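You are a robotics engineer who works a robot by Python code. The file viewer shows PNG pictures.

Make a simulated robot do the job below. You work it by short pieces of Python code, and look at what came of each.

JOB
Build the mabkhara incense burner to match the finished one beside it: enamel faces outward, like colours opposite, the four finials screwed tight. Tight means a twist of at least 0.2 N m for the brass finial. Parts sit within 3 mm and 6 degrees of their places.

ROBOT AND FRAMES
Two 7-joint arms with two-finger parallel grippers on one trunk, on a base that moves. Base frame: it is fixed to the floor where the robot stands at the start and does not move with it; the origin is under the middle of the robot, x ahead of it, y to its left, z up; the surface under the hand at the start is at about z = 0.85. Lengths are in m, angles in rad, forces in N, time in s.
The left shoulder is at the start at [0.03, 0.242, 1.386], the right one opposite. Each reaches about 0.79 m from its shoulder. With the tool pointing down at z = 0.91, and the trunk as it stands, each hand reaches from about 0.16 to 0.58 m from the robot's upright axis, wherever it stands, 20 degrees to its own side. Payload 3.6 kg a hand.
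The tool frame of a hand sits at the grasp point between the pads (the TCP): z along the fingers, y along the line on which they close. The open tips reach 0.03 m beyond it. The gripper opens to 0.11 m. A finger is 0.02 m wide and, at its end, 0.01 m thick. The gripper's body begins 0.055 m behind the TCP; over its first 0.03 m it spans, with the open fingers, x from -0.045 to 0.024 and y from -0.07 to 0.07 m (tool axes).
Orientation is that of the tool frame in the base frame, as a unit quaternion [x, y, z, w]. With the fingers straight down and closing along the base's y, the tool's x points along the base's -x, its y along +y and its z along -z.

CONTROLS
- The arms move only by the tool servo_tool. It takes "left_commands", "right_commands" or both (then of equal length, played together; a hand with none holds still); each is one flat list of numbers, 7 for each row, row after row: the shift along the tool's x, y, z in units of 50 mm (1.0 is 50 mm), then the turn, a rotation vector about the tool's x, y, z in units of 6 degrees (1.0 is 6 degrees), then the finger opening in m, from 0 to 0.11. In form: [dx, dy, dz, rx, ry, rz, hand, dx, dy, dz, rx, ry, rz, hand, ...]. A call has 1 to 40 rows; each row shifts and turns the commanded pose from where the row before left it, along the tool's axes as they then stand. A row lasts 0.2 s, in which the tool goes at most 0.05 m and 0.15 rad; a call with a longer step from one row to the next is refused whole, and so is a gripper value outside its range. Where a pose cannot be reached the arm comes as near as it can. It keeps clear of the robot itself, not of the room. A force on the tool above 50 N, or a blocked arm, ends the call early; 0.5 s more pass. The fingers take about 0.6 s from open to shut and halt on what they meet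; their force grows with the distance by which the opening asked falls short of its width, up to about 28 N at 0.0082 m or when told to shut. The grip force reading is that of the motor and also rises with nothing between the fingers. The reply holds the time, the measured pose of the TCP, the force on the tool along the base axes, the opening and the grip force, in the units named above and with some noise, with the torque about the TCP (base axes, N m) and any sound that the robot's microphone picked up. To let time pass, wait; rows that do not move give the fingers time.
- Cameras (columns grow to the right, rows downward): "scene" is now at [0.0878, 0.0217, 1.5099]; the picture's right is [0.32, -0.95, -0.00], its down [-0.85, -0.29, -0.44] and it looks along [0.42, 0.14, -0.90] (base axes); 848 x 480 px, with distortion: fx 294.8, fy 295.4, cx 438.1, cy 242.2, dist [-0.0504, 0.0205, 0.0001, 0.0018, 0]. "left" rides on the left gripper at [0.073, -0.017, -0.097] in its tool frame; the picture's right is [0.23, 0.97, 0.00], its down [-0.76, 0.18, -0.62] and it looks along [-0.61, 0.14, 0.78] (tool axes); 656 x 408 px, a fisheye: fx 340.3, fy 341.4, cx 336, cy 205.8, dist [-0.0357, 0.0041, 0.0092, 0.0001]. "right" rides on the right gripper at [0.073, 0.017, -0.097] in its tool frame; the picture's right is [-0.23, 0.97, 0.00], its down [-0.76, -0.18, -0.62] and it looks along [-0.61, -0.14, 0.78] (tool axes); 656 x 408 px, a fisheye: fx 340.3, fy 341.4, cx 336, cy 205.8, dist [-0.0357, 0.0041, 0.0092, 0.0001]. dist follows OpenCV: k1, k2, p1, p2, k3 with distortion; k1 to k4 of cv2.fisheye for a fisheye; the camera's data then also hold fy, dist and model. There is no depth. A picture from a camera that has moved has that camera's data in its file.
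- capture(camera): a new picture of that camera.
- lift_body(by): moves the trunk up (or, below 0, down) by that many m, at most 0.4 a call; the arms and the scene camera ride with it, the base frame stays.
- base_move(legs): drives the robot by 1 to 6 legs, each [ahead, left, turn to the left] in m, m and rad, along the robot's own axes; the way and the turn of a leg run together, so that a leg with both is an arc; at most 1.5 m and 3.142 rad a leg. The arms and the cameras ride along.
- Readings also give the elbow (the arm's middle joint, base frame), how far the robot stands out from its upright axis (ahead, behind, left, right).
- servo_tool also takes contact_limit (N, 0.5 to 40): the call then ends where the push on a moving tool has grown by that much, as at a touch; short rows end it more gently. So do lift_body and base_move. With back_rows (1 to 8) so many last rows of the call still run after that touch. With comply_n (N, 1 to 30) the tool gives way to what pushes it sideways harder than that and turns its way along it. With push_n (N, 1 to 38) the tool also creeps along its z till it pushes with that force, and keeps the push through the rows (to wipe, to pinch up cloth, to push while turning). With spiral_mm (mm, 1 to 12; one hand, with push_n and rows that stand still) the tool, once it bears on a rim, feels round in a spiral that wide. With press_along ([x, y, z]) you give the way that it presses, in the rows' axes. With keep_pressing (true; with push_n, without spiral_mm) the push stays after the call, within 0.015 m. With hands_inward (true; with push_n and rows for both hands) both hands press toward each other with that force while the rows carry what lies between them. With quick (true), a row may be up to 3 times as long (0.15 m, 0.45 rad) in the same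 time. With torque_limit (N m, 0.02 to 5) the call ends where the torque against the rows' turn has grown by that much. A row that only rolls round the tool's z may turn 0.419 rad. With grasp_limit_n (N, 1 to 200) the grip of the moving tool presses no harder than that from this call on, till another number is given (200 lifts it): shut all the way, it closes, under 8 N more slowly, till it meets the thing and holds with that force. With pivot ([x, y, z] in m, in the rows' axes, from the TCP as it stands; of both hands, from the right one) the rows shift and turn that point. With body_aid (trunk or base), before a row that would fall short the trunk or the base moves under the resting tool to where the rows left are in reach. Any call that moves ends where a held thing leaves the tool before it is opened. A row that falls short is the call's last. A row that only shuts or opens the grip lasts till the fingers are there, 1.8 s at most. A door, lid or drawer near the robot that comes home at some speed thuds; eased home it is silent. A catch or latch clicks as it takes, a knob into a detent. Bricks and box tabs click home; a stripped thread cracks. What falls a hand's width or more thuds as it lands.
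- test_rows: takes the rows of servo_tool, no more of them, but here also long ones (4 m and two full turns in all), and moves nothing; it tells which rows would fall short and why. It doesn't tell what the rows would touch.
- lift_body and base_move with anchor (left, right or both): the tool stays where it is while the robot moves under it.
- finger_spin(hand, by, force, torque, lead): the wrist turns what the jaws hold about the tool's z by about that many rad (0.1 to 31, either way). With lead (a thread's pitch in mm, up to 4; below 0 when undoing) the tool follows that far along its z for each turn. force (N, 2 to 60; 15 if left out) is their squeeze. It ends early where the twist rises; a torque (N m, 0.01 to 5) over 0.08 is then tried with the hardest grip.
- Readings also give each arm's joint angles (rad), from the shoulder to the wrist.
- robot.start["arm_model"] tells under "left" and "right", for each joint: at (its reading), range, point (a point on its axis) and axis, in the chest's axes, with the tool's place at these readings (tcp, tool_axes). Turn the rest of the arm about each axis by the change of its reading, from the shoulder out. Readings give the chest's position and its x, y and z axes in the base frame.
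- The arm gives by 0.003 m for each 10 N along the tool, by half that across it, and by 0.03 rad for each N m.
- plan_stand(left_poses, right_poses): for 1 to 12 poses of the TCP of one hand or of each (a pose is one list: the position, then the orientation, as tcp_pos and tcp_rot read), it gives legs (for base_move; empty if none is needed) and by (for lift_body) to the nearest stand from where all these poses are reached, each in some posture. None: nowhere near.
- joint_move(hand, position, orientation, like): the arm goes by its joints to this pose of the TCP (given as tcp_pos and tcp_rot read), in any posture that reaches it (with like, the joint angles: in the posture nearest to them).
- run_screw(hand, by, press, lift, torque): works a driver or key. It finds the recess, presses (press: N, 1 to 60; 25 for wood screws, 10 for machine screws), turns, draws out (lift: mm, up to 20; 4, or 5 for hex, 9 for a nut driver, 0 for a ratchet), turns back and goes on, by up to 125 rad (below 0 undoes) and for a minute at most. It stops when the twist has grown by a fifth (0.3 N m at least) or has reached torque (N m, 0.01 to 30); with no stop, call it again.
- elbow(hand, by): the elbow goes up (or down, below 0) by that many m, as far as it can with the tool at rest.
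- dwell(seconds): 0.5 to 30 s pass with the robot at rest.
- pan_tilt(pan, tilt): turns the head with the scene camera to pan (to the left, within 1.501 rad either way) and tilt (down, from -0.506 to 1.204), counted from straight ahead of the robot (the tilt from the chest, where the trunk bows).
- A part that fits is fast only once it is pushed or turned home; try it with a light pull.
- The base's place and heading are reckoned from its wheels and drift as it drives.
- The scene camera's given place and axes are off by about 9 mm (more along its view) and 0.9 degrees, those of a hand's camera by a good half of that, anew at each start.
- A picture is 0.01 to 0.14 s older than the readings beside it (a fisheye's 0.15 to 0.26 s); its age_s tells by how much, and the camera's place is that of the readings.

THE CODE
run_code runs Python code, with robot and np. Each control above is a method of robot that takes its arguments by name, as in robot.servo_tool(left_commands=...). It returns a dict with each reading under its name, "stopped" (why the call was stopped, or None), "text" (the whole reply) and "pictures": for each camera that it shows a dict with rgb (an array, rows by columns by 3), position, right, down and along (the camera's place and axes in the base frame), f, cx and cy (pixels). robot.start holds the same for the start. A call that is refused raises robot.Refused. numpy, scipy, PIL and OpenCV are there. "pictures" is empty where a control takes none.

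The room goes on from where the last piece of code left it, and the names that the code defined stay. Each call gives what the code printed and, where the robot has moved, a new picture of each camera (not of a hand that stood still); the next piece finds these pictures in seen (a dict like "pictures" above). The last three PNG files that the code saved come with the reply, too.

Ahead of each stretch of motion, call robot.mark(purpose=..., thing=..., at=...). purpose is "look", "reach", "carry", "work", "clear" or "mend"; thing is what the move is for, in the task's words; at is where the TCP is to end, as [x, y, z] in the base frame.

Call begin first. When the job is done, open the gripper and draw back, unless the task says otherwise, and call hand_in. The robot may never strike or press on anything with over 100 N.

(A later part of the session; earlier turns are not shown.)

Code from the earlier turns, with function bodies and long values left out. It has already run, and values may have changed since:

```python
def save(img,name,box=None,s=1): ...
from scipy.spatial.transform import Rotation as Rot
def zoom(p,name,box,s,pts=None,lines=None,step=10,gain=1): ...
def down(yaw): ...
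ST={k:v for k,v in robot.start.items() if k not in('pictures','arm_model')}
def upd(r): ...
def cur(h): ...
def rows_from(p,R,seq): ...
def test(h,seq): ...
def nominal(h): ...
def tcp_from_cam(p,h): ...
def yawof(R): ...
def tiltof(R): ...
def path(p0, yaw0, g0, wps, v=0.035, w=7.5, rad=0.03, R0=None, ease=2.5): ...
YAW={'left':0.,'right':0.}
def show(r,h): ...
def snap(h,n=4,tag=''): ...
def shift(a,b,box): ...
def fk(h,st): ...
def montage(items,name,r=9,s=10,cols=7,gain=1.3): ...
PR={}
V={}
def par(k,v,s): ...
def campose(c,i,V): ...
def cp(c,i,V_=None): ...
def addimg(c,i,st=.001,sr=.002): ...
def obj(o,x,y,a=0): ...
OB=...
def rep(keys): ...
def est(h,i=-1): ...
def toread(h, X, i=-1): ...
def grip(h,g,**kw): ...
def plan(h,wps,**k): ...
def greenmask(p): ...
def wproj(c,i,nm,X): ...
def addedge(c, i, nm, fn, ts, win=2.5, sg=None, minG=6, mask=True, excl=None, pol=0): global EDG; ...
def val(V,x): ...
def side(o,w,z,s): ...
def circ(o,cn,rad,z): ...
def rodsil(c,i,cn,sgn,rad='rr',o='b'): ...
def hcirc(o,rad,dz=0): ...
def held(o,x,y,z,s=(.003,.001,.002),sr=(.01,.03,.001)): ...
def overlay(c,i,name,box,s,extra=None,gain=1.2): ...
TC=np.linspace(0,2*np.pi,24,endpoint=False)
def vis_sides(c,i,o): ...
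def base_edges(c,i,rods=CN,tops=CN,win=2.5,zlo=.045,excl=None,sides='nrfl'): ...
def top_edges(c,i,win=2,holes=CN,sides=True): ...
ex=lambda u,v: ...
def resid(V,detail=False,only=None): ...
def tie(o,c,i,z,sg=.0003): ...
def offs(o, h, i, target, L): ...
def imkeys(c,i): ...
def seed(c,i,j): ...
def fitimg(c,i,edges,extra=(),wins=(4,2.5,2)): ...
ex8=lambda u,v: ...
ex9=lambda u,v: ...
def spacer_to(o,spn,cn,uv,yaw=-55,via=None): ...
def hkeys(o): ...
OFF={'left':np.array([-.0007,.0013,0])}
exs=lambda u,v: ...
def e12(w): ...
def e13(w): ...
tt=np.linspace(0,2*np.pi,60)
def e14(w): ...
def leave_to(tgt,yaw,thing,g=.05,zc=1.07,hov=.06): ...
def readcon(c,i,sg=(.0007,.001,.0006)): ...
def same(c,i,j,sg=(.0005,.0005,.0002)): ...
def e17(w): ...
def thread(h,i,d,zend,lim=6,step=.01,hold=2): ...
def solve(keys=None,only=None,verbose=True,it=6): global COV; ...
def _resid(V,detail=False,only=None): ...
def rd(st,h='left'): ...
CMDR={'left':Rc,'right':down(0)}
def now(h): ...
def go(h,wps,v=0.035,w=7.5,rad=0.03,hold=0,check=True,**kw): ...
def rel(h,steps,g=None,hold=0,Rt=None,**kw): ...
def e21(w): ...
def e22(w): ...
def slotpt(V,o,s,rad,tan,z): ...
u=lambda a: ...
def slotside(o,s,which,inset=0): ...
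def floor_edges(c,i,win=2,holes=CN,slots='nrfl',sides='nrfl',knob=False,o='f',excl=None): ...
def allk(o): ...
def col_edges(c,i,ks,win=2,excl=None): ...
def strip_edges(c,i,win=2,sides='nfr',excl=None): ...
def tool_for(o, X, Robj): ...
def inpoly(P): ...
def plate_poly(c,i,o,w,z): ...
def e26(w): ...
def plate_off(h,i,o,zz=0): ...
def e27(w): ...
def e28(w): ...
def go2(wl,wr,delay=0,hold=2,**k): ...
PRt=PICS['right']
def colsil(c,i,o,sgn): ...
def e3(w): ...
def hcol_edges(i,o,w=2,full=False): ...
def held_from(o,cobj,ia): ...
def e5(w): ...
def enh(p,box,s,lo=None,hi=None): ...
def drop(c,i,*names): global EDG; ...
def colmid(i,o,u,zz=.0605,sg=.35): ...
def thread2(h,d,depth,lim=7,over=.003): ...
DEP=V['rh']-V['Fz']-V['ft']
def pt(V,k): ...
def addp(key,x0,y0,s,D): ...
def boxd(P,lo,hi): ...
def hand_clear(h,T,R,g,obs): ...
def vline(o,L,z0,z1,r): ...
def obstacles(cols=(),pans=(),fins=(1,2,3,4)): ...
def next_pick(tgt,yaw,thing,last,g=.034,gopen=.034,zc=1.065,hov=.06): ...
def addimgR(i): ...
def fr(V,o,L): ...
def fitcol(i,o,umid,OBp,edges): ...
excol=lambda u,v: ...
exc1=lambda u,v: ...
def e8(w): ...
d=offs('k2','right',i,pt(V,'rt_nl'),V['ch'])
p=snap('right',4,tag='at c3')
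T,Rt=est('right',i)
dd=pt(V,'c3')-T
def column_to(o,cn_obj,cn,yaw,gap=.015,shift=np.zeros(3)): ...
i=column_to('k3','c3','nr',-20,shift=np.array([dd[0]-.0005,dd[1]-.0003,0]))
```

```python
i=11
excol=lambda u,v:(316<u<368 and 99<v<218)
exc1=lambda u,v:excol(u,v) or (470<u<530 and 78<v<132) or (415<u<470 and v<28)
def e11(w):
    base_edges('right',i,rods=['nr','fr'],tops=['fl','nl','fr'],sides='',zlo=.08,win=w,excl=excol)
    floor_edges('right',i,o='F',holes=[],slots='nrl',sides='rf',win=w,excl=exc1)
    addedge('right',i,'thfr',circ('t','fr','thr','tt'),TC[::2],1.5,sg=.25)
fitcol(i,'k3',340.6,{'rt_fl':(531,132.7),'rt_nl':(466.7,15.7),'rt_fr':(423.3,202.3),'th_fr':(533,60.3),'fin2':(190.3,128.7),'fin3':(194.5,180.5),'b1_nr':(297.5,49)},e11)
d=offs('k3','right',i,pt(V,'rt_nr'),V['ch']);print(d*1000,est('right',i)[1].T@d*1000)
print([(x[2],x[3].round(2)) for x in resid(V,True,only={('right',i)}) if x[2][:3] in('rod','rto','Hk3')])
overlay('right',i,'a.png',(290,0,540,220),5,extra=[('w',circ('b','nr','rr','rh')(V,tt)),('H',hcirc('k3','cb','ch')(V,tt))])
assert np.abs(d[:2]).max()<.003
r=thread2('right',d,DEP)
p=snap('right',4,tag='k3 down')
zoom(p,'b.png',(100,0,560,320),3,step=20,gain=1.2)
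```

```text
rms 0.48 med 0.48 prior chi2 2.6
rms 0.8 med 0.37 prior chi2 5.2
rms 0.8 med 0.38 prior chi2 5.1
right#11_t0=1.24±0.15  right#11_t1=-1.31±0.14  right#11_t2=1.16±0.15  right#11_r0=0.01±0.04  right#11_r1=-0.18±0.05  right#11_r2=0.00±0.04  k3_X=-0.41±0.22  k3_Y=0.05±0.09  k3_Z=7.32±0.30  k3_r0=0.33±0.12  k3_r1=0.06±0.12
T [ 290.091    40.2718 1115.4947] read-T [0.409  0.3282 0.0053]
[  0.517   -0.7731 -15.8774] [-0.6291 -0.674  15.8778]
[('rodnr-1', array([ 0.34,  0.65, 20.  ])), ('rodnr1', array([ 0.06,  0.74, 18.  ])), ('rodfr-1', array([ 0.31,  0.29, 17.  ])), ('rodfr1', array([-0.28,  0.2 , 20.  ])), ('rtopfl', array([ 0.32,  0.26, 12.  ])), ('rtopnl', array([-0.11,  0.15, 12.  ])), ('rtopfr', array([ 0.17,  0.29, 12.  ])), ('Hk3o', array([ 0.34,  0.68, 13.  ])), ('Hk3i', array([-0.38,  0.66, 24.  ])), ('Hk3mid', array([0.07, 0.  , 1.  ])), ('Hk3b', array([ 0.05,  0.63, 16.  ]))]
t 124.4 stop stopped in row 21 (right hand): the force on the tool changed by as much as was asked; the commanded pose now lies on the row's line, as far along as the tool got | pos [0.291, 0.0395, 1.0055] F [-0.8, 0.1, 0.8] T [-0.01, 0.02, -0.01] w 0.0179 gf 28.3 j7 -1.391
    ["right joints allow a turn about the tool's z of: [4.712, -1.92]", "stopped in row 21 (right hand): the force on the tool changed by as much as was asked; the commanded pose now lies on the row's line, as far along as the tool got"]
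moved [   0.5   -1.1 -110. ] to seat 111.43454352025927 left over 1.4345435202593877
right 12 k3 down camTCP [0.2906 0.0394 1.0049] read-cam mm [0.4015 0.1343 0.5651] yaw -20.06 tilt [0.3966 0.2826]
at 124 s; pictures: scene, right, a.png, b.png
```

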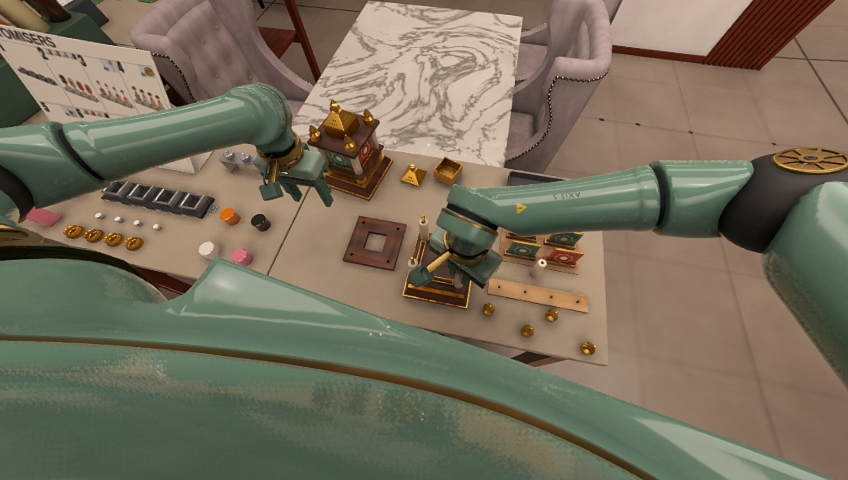

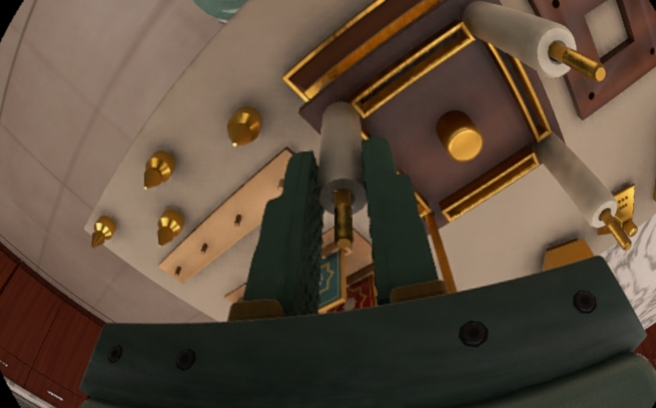

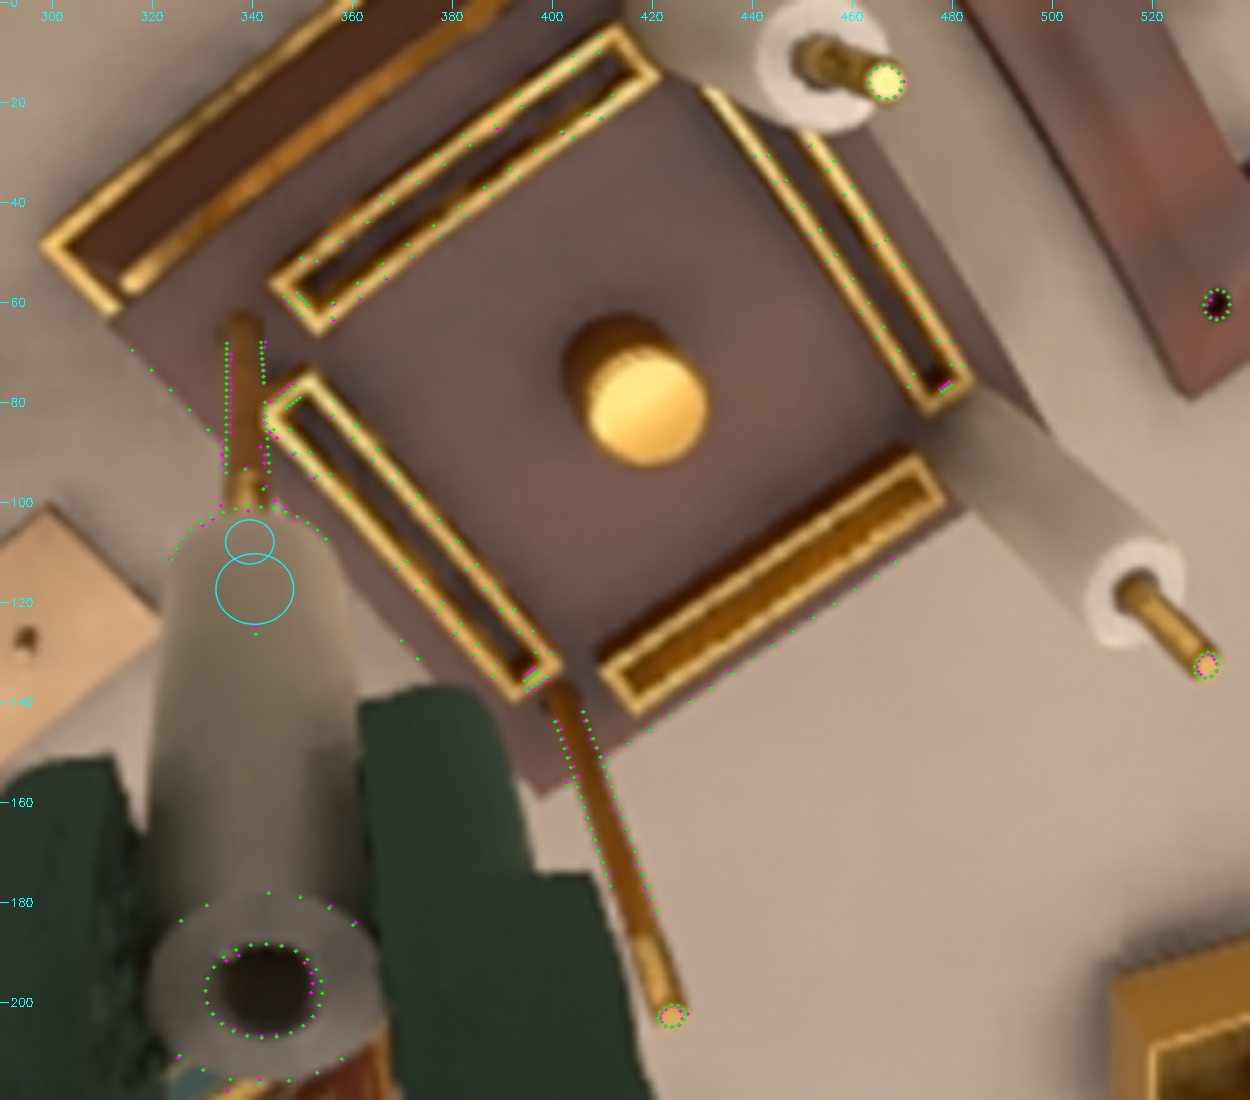

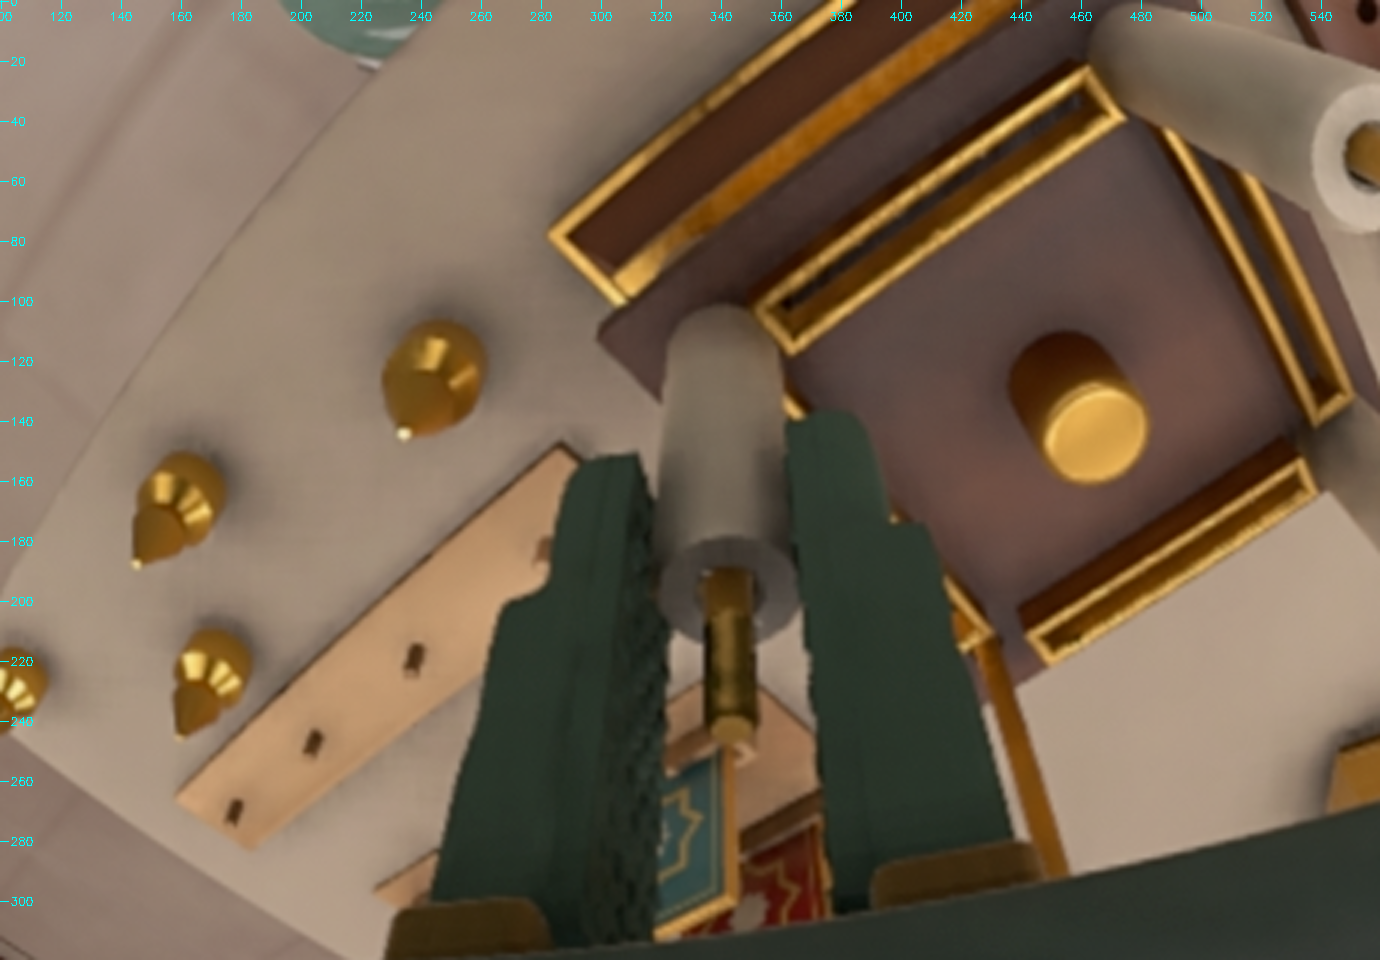

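```python
solve()
for k in(0,2,3,5,7,8,10,11): print(k,tiltof(est('right',k)[1]),tiltof(PRt[k]['Rt']),tiltof(rd(PRt[k]['st'],'right')),round(yawof(est('right',k)[1]),2),(np.array(PRt[k]['st']['right_tcp_pos'])-est('right',k)[0])*1000)
def settilt(h,tx,ty): CMDR[h]=Rot.from_rotvec(np.radians([ty,-tx,0])).as_matrix()@down(YAW[h]);print('cmd tilt',tiltof(CMDR[h]))
settilt('right',.25,0)
next_pick(pt(V,'c4')+[0,0,.009]+OFF['right'],5,'fourth white column','white column')
p=snap('right',4,tag='at c4')
zoom(p,'a.png',(130,0,560,320),3,step=20,gain=1.3)
```

```text
rms 0.7 med 0.31 prior chi2 147.3
0 [0.0232 0.0067] [ 0.0086 -0.0646] [0. 0.] 0.07 [-0.3663 -0.7922 -0.1357]
2 [-0.0441 -0.1089] [ 0.1406 -0.1056] [ 0.2117 -0.0877] -44.88 [-0.3693  0.0032 -0.2316]
3 [ 0.0354 -0.0576] [ 0.1816 -0.1183] [ 0.2117 -0.0877] -44.98 [-0.9141  1.6263  0.2567]
5 [ 0.1375 -0.1801] [ 0.148  -0.0311] [ 0.1678 -0.1936] -44.91 [-0.5062  0.9696 -0.0951]
7 [ 0.066  -0.0472] [ 0.0583 -0.0946] [-0.0738 -0.0877] -79.97 [0.5856 1.1459 0.6525]
8 [ 0.3657 -0.0194] [0.2901 0.0995] [0.2557 0.0178] -45.21 [-1.399   0.5673 -0.2246]
10 [0.32   0.0331] [0.2772 0.0067] [ 0.1146 -0.0002] -0.3 [-0.5193  0.6757  0.0509]
11 [0.514  0.2685] [0.3914 0.2681] [0.4182 0.3915] -20.12 [0.3641 0.2644 0.0627]
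cmd tilt [0.25 0.  ]
t 125.0 stop None | pos [0.2914, 0.0398, 1.005] F [0.1, 0.1, -0.7] T [0.02, -0.01, 0.02] w 0.0336 gf 0.0 j7 -1.393
    ['left_mean force: [0.05, 0.03, 0.18]', 'right_mean force: [0.07, 0.16, 0.82]', "right joints allow a turn about the tool's z of: [4.712, -1.92]"]
t 128.1 stop None | pos [0.3989, -0.1182, 0.9315] F [-0.8, -0.3, 0.5] T [0.0, -0.01, 0.03] w 0.0336 gf 0.1 j7 -2.213
    ['left_mean force: [0.13, 0.23, 0.45]', 'right_mean force: [0.31, 0.01, -0.08]', "right joints allow a turn about the tool's z of: [5.76, -0.873]"]
right 13 at c4 camTCP [ 0.3981 -0.1181  0.9294] read-cam mm [ 0.7721 -0.1314  2.0642] yaw 4.96 tilt [0.2357 0.3875]
at 128 s; pictures: scene, right, a.png
```

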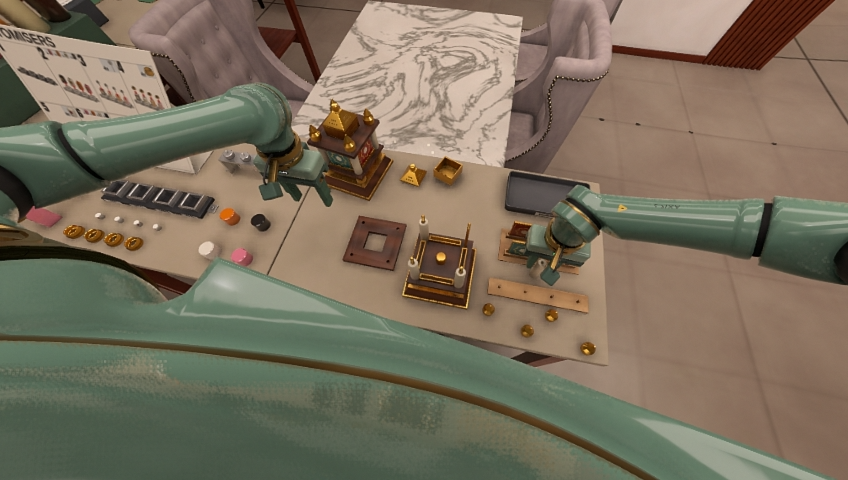

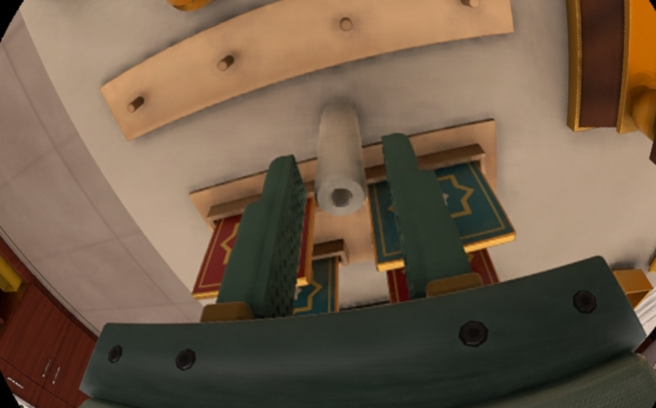

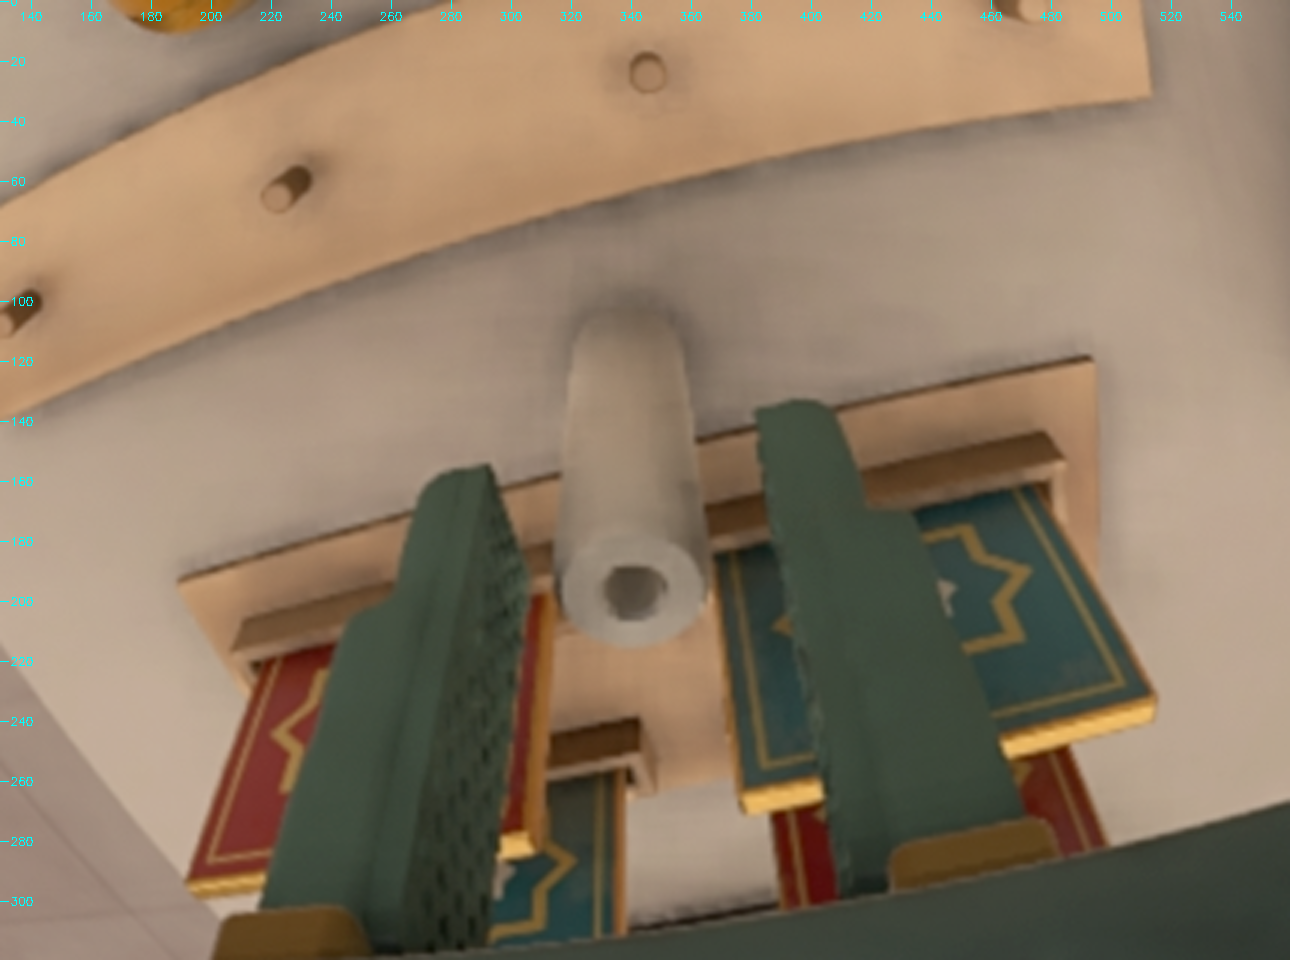

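```python
i=13;addimgR(i);V[f'right#{i}_t0']=.0015
OB[('right',i)]={'c4':(340.7,197),'strip_fl':(513.5,32),'strip_fr':(128,140),'strip_nr':(101,88),'p1_nl':(515,231),'p1_fl':(515.3,239),'p1_nr':(376,263.3),'p1_fr':(378,271),'p2_nr':(192,293),'p2_fr':(193,299),'p2_nl':(306,276.5),'p2_fl':(307.5,285)}
solve(imkeys('right',i)+['c4_x','c4_y'],only={('right',i)});col_edges('right',i,['c4']);solve();rep(imkeys('right',i)+['c4_x','c4_y','c4_z','ch']);print([(x[2],x[3].round(1)) for x in resid(V,True,only={('right',i)})])
i=column_to('k4','c4','fr',-20)
zoom(PRt[i],'a.png',(150,0,560,300),3,step=20,gain=1.2)
save(enh(PRt[i],(314,88,370,150),8),'b.png')
```

```text
rms 1.55 med 0.82 prior chi2 1.3
rms 0.7 med 0.31 prior chi2 148.5
right#13_t0=-0.27±0.39  right#13_t1=-0.62±0.37  right#13_t2=1.41±0.41  right#13_r0=0.00±0.09  right#13_r1=0.00±0.10  right#13_r2=-0.02±0.08  c4_x=398.68±0.38  c4_y=-119.21±0.38  c4_z=-0.66±0.28  ch=72.14±0.25
[('c4', array([-0.1, -0. ])), ('strip_fl', array([-0.6, -0.3])), ('strip_fr', array([0.5, 0.2])), ('strip_nr', array([-0.2, -0.5])), ('p1_nl', array([0.3, 1. ])), ('p1_fl', array([-0.8, -0.1])), ('p1_nr', array([0.1, 0.9])), ('p1_fr', array([-0.1, -0.5])), ('p2_nr', array([-0.6,  0.5])), ('p2_fr', array([ 2.8, -0.5])), ('p2_nl', array([-0.4,  0.5])), ('p2_fl', array([ 1.2, -2.1])), ('topc4', array([ 0.3,  0.4, 21. ]))]
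t 128.7 stop None | pos [0.3988, -0.1181, 0.932] F [0.6, -0.8, 1.1] T [-0.03, -0.01, 0.01] w 0.0185 gf 28.0 j7 -2.213
    ['left_mean force: [0.05, 0.22, -0.21]', 'right_mean force: [-0.15, 0.14, 0.39]', "right joints allow a turn about the tool's z of: [5.76, -0.873]"]
from grasp [-0.7331 -0.6402  8.4737] [ 0.2668 -0.3678]
t 131.8 stop None | pos [0.3796, 0.0515, 1.1156] F [-0.6, -0.5, 0.4] T [0.01, -0.02, 0.01] w 0.0185 gf 27.8 j7 -1.7
    ['left_mean force: [-0.31, -0.37, -0.23]', 'right_mean force: [0.17, 0.18, 0.0]', "right joints allow a turn about the tool's z of: [5.061, -1.396]"]
right 14 over fr camTCP [0.3793 0.0504 1.1147] read-cam mm [0.287  1.0872 0.8752] yaw -19.87 tilt [0.0284 0.009 ]
at 132 s; pictures: scene, right, a.png, b.png
```

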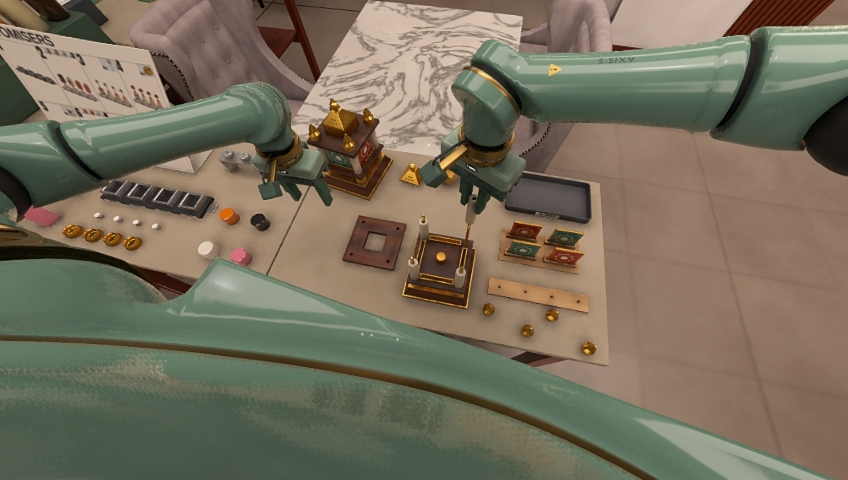

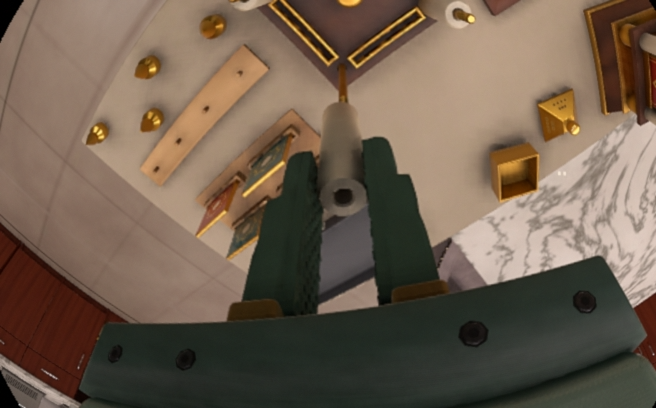

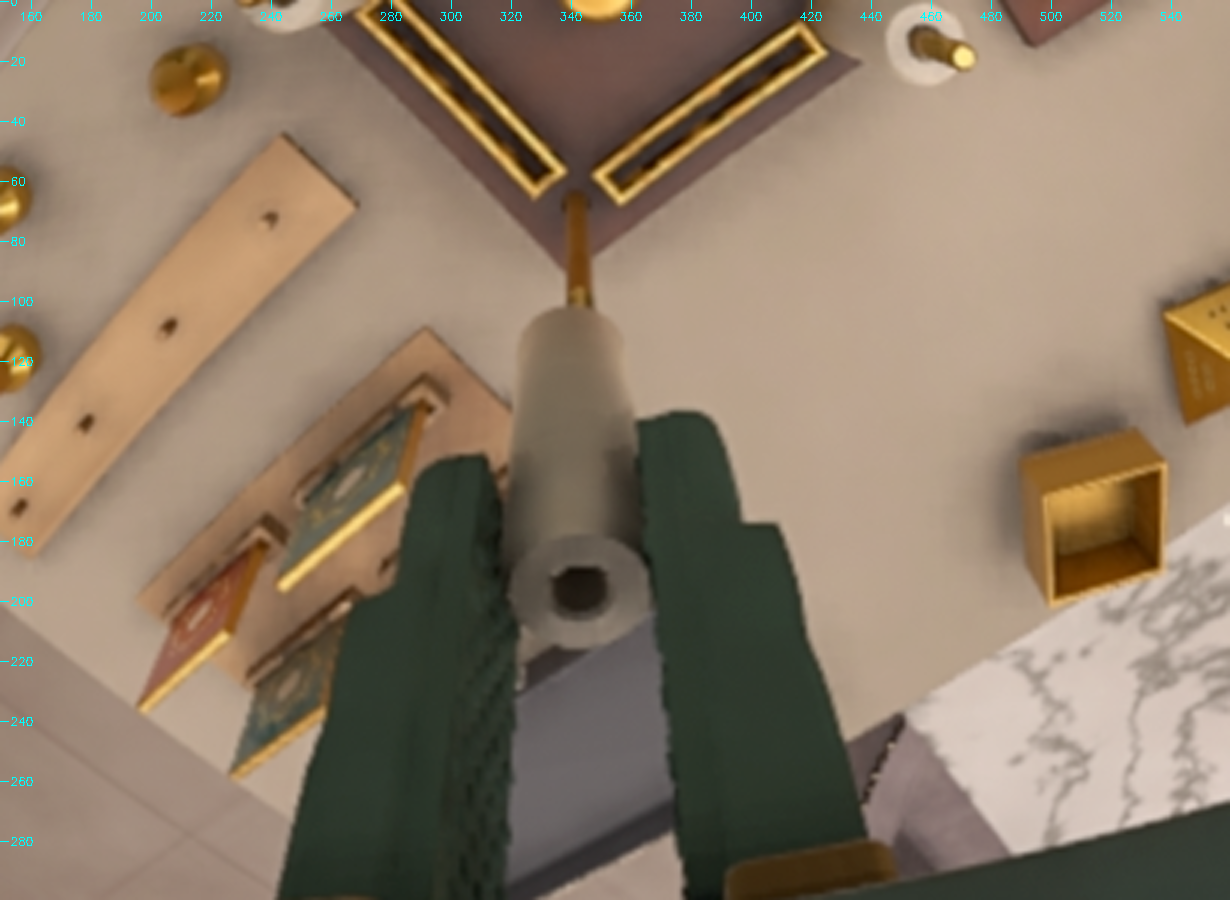

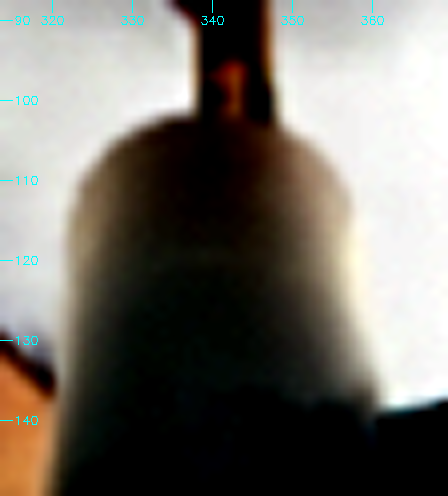

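```python
i=14
excol=lambda u,v:(316<u<368 and 99<v<218)
exc1=lambda u,v:excol(u,v) or (418<u and v<22)
def e14r(w):
    base_edges('right',i,rods=['fr'],tops=['fl'],sides='',zlo=.08,win=w,excl=excol)
    floor_edges('right',i,o='F',holes=[],slots='rf',sides='rf',win=w,excl=exc1)
fitcol(i,'k4',340.0,{'rt_fl':(470.3,18.3),'strip_fl':(267.7,69),'strip_nl':(243.3,44.5),'strip_fr':(160,185.5),'lid_nr':(537,104),'lid_fr':(544.7,141.3),'p1_nr':(241.3,193.5),'p2_nr':(195,234.7)},e14r)
d=offs('k4','right',i,pt(V,'rt_fr'),V['ch']);print(d*1000,est('right',i)[1].T@d*1000)
print([(x[2],x[3].round(2)) for x in resid(V,True,only={('right',i)}) if x[2][:2] not in('sl',)])
overlay('right',i,'a.png',(260,0,490,220),5,extra=[('w',circ('b','fr','rr','rh')(V,tt)),('H',hcirc('k4','cb','ch')(V,tt))])
assert np.abs(d[:2]).max()<.004
r=thread2('right',d,DEP)
p=snap('right',4,tag='k4 down')
zoom(p,'b.png',(100,0,560,320),3,step=20,gain=1.2)
```

```text
rms 0.55 med 0.32 prior chi2 1.1
rms 0.78 med 0.3 prior chi2 2.1
rms 0.78 med 0.3 prior chi2 2.1
right#14_t0=0.85±0.19  right#14_t1=0.63±0.18  right#14_t2=0.52±0.26  right#14_r0=0.04±0.06  right#14_r1=-0.05±0.06  right#14_r2=0.02±0.05  k4_X=-1.08±0.22  k4_Y=0.27±0.09  k4_Z=8.45±0.30  k4_r0=0.79±0.12  k4_r1=0.35±0.12
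T [ 380.1583   51.0428 1115.2413] read-T [-0.5583  0.4572  0.3587]
[  2.0831   0.94   -14.5193] [-1.6254  1.5739 14.5229]
[('rt_fl', array([0.26, 0.4 ])), ('strip_fl', array([ 0.91, -0.34])), ('strip_nl', array([-0.01, -0.32])), ('strip_fr', array([0.03, 0.16])), ('lid_nr', array([0.12, 0.  ])), ('lid_fr', array([-0.03,  0.52])), ('p1_nr', array([-0.27,  0.67])), ('p2_nr', array([-0.37,  0.65])), ('rodfr-1', array([ 0.37,  0.8 , 20.  ])), ('rodfr1', array([-0.34,  0.3 , 20.  ])), ('rtopfl', array([ 0.01,  0.18, 12.  ])), ('fr', array([ 0.06,  0.23, 21.  ])), ('ff', array([-0.03,  0.14, 20.  ])), ('Hk4o', array([ 0.05,  0.31, 12.  ])), ('Hk4i', array([-0.46,  1.01, 24.  ])), ('Hk4mid', array([0.3, 0. , 1. ])), ('Hk4b', array([ 0.1 ,  0.63, 16.  ]))]
t 137.5 stop None | pos [0.3815, 0.0521, 1.0056] F [-0.6, -2.3, 6.0] T [-0.03, 0.03, 0.02] w 0.0185 gf 28.3 j7 -1.695
    ["right joints allow a turn about the tool's z of: [5.061, -1.396]"]
moved [   1.9    0.6 -110. ] to seat 110.07652864732485 left over 0.07652864732497766
right 15 k4 down camTCP [0.3804 0.0516 1.0033] read-cam mm [1.0699 0.5402 2.2994] yaw -19.90 tilt [ 0.053  -0.0593]
at 138 s; pictures: scene, right, a.png, b.png
```

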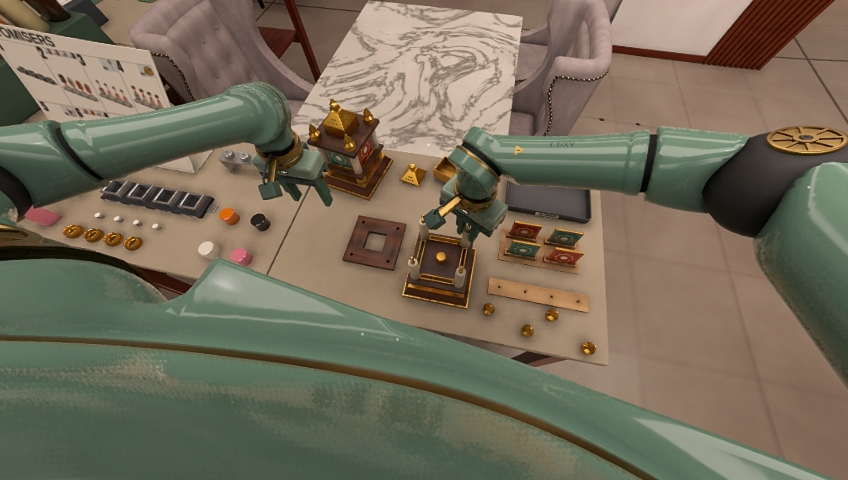

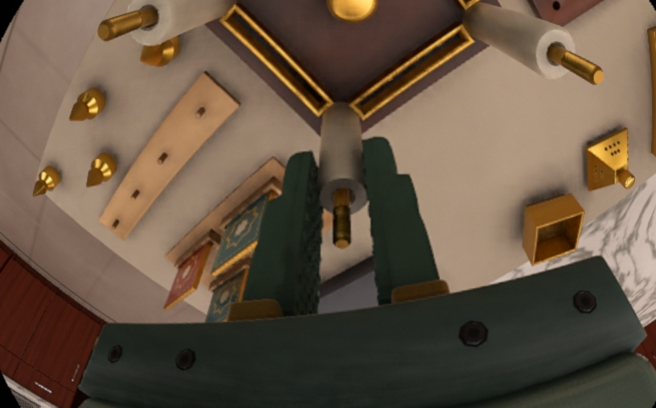

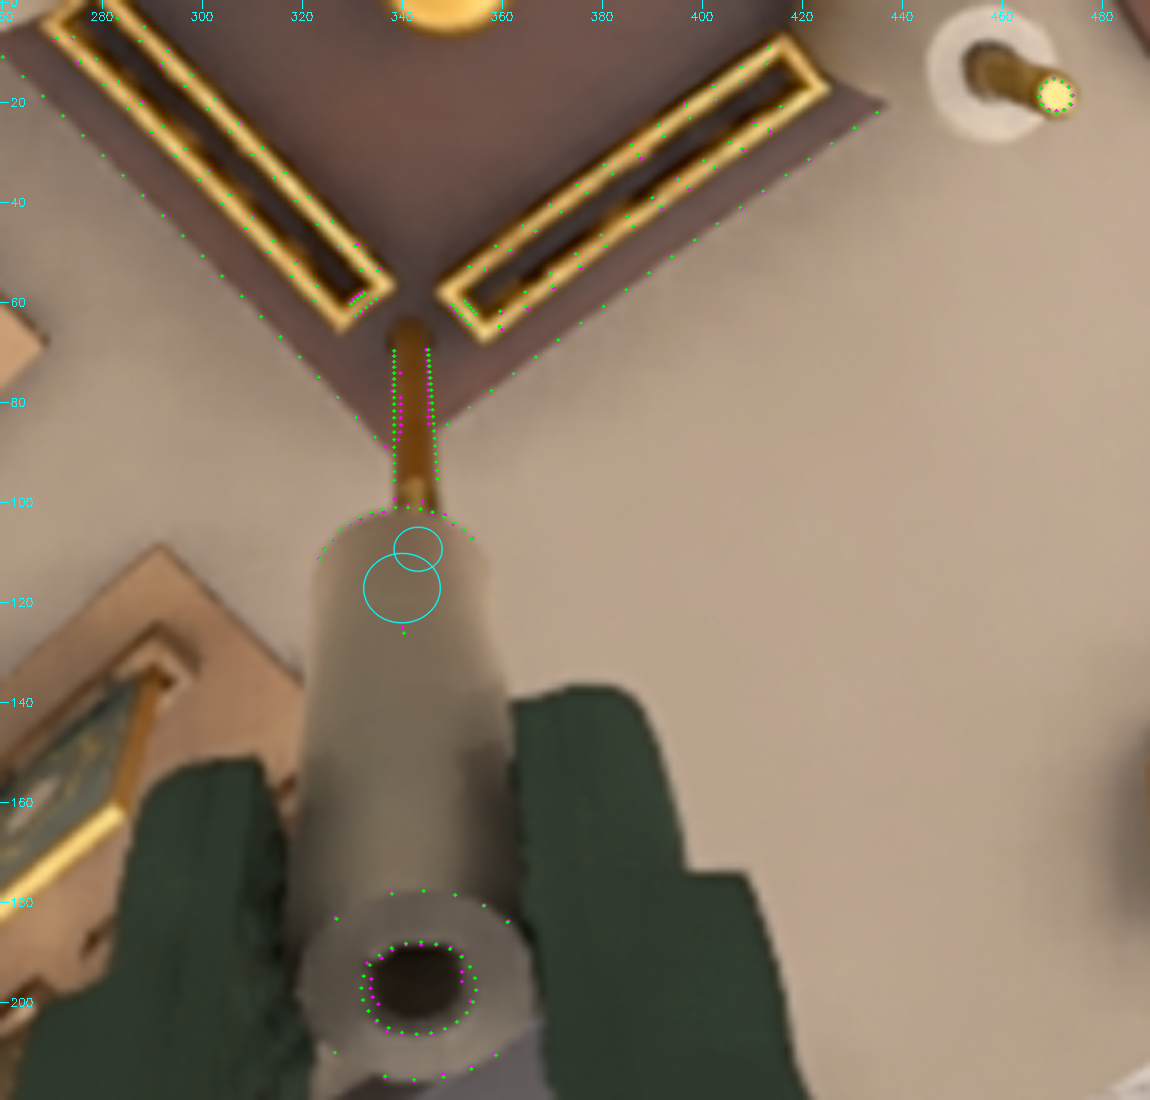

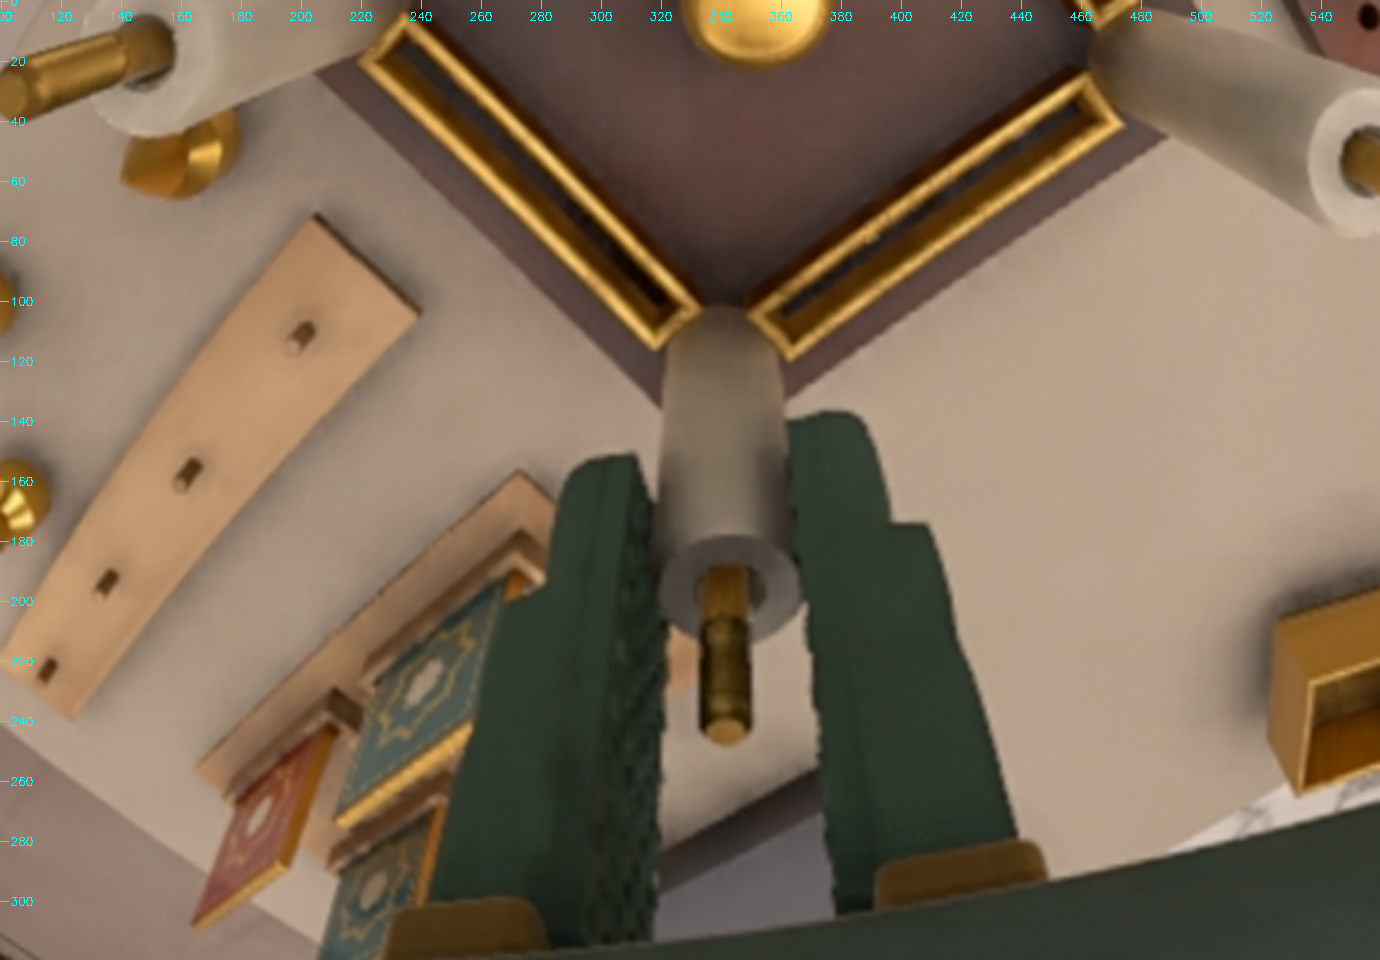

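```python
YP=-82.7
def pan_tgt(o,yaw): return fr(V,o,[0,0,V['ph']+.005])[0]+OFF['right']
O=obstacles([],['p2','p3','p4']);print(hand_clear('right',pan_tgt('p1',YP),down(YP),.028,O)[:3])
next_pick(pan_tgt('p1',YP),YP,'teal enamel panel','white column',g=.028)
p=snap('right',4,tag='at p1')
zoom(p,'a.png',(230,20,460,320),4,step=20,gain=1.3)
```

```text
[(np.float64(0.013323060776160581), 'p3', 'fin+'), (np.float64(0.02132306077616058), 'p3', 'tip+'), (np.float64(0.03835654255587264), 'rodfr', 'cam')]
t 139.1 stop None | pos [0.3814, 0.0524, 1.0057] F [0.5, -0.2, 0.3] T [0.01, -0.02, -0.06] w 0.0345 gf 0.1 j7 -1.693
    ['left_mean force: [-0.43, -0.06, 0.01]', 'right_mean force: [-0.55, -0.07, 0.28]', "right joints allow a turn about the tool's z of: [5.061, -1.396]"]
t 142.8 stop None | pos [0.4333, -0.0758, 0.925] F [0.2, 0.4, -0.3] T [-0.04, 0.01, 0.01] w 0.0287 gf 0.0 j7 -0.894
    ['left_mean force: [0.19, 0.29, 0.1]', 'right_mean force: [0.05, 0.05, -0.24]', "right joints allow a turn about the tool's z of: [4.189, -2.269]"]
right 16 at p1 camTCP [ 0.4329 -0.0756  0.9241] read-cam mm [ 0.4394 -0.2353  0.9408] yaw -82.62 tilt [-0.0349  0.2661]
at 143 s; pictures: scene, right, a.png
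```

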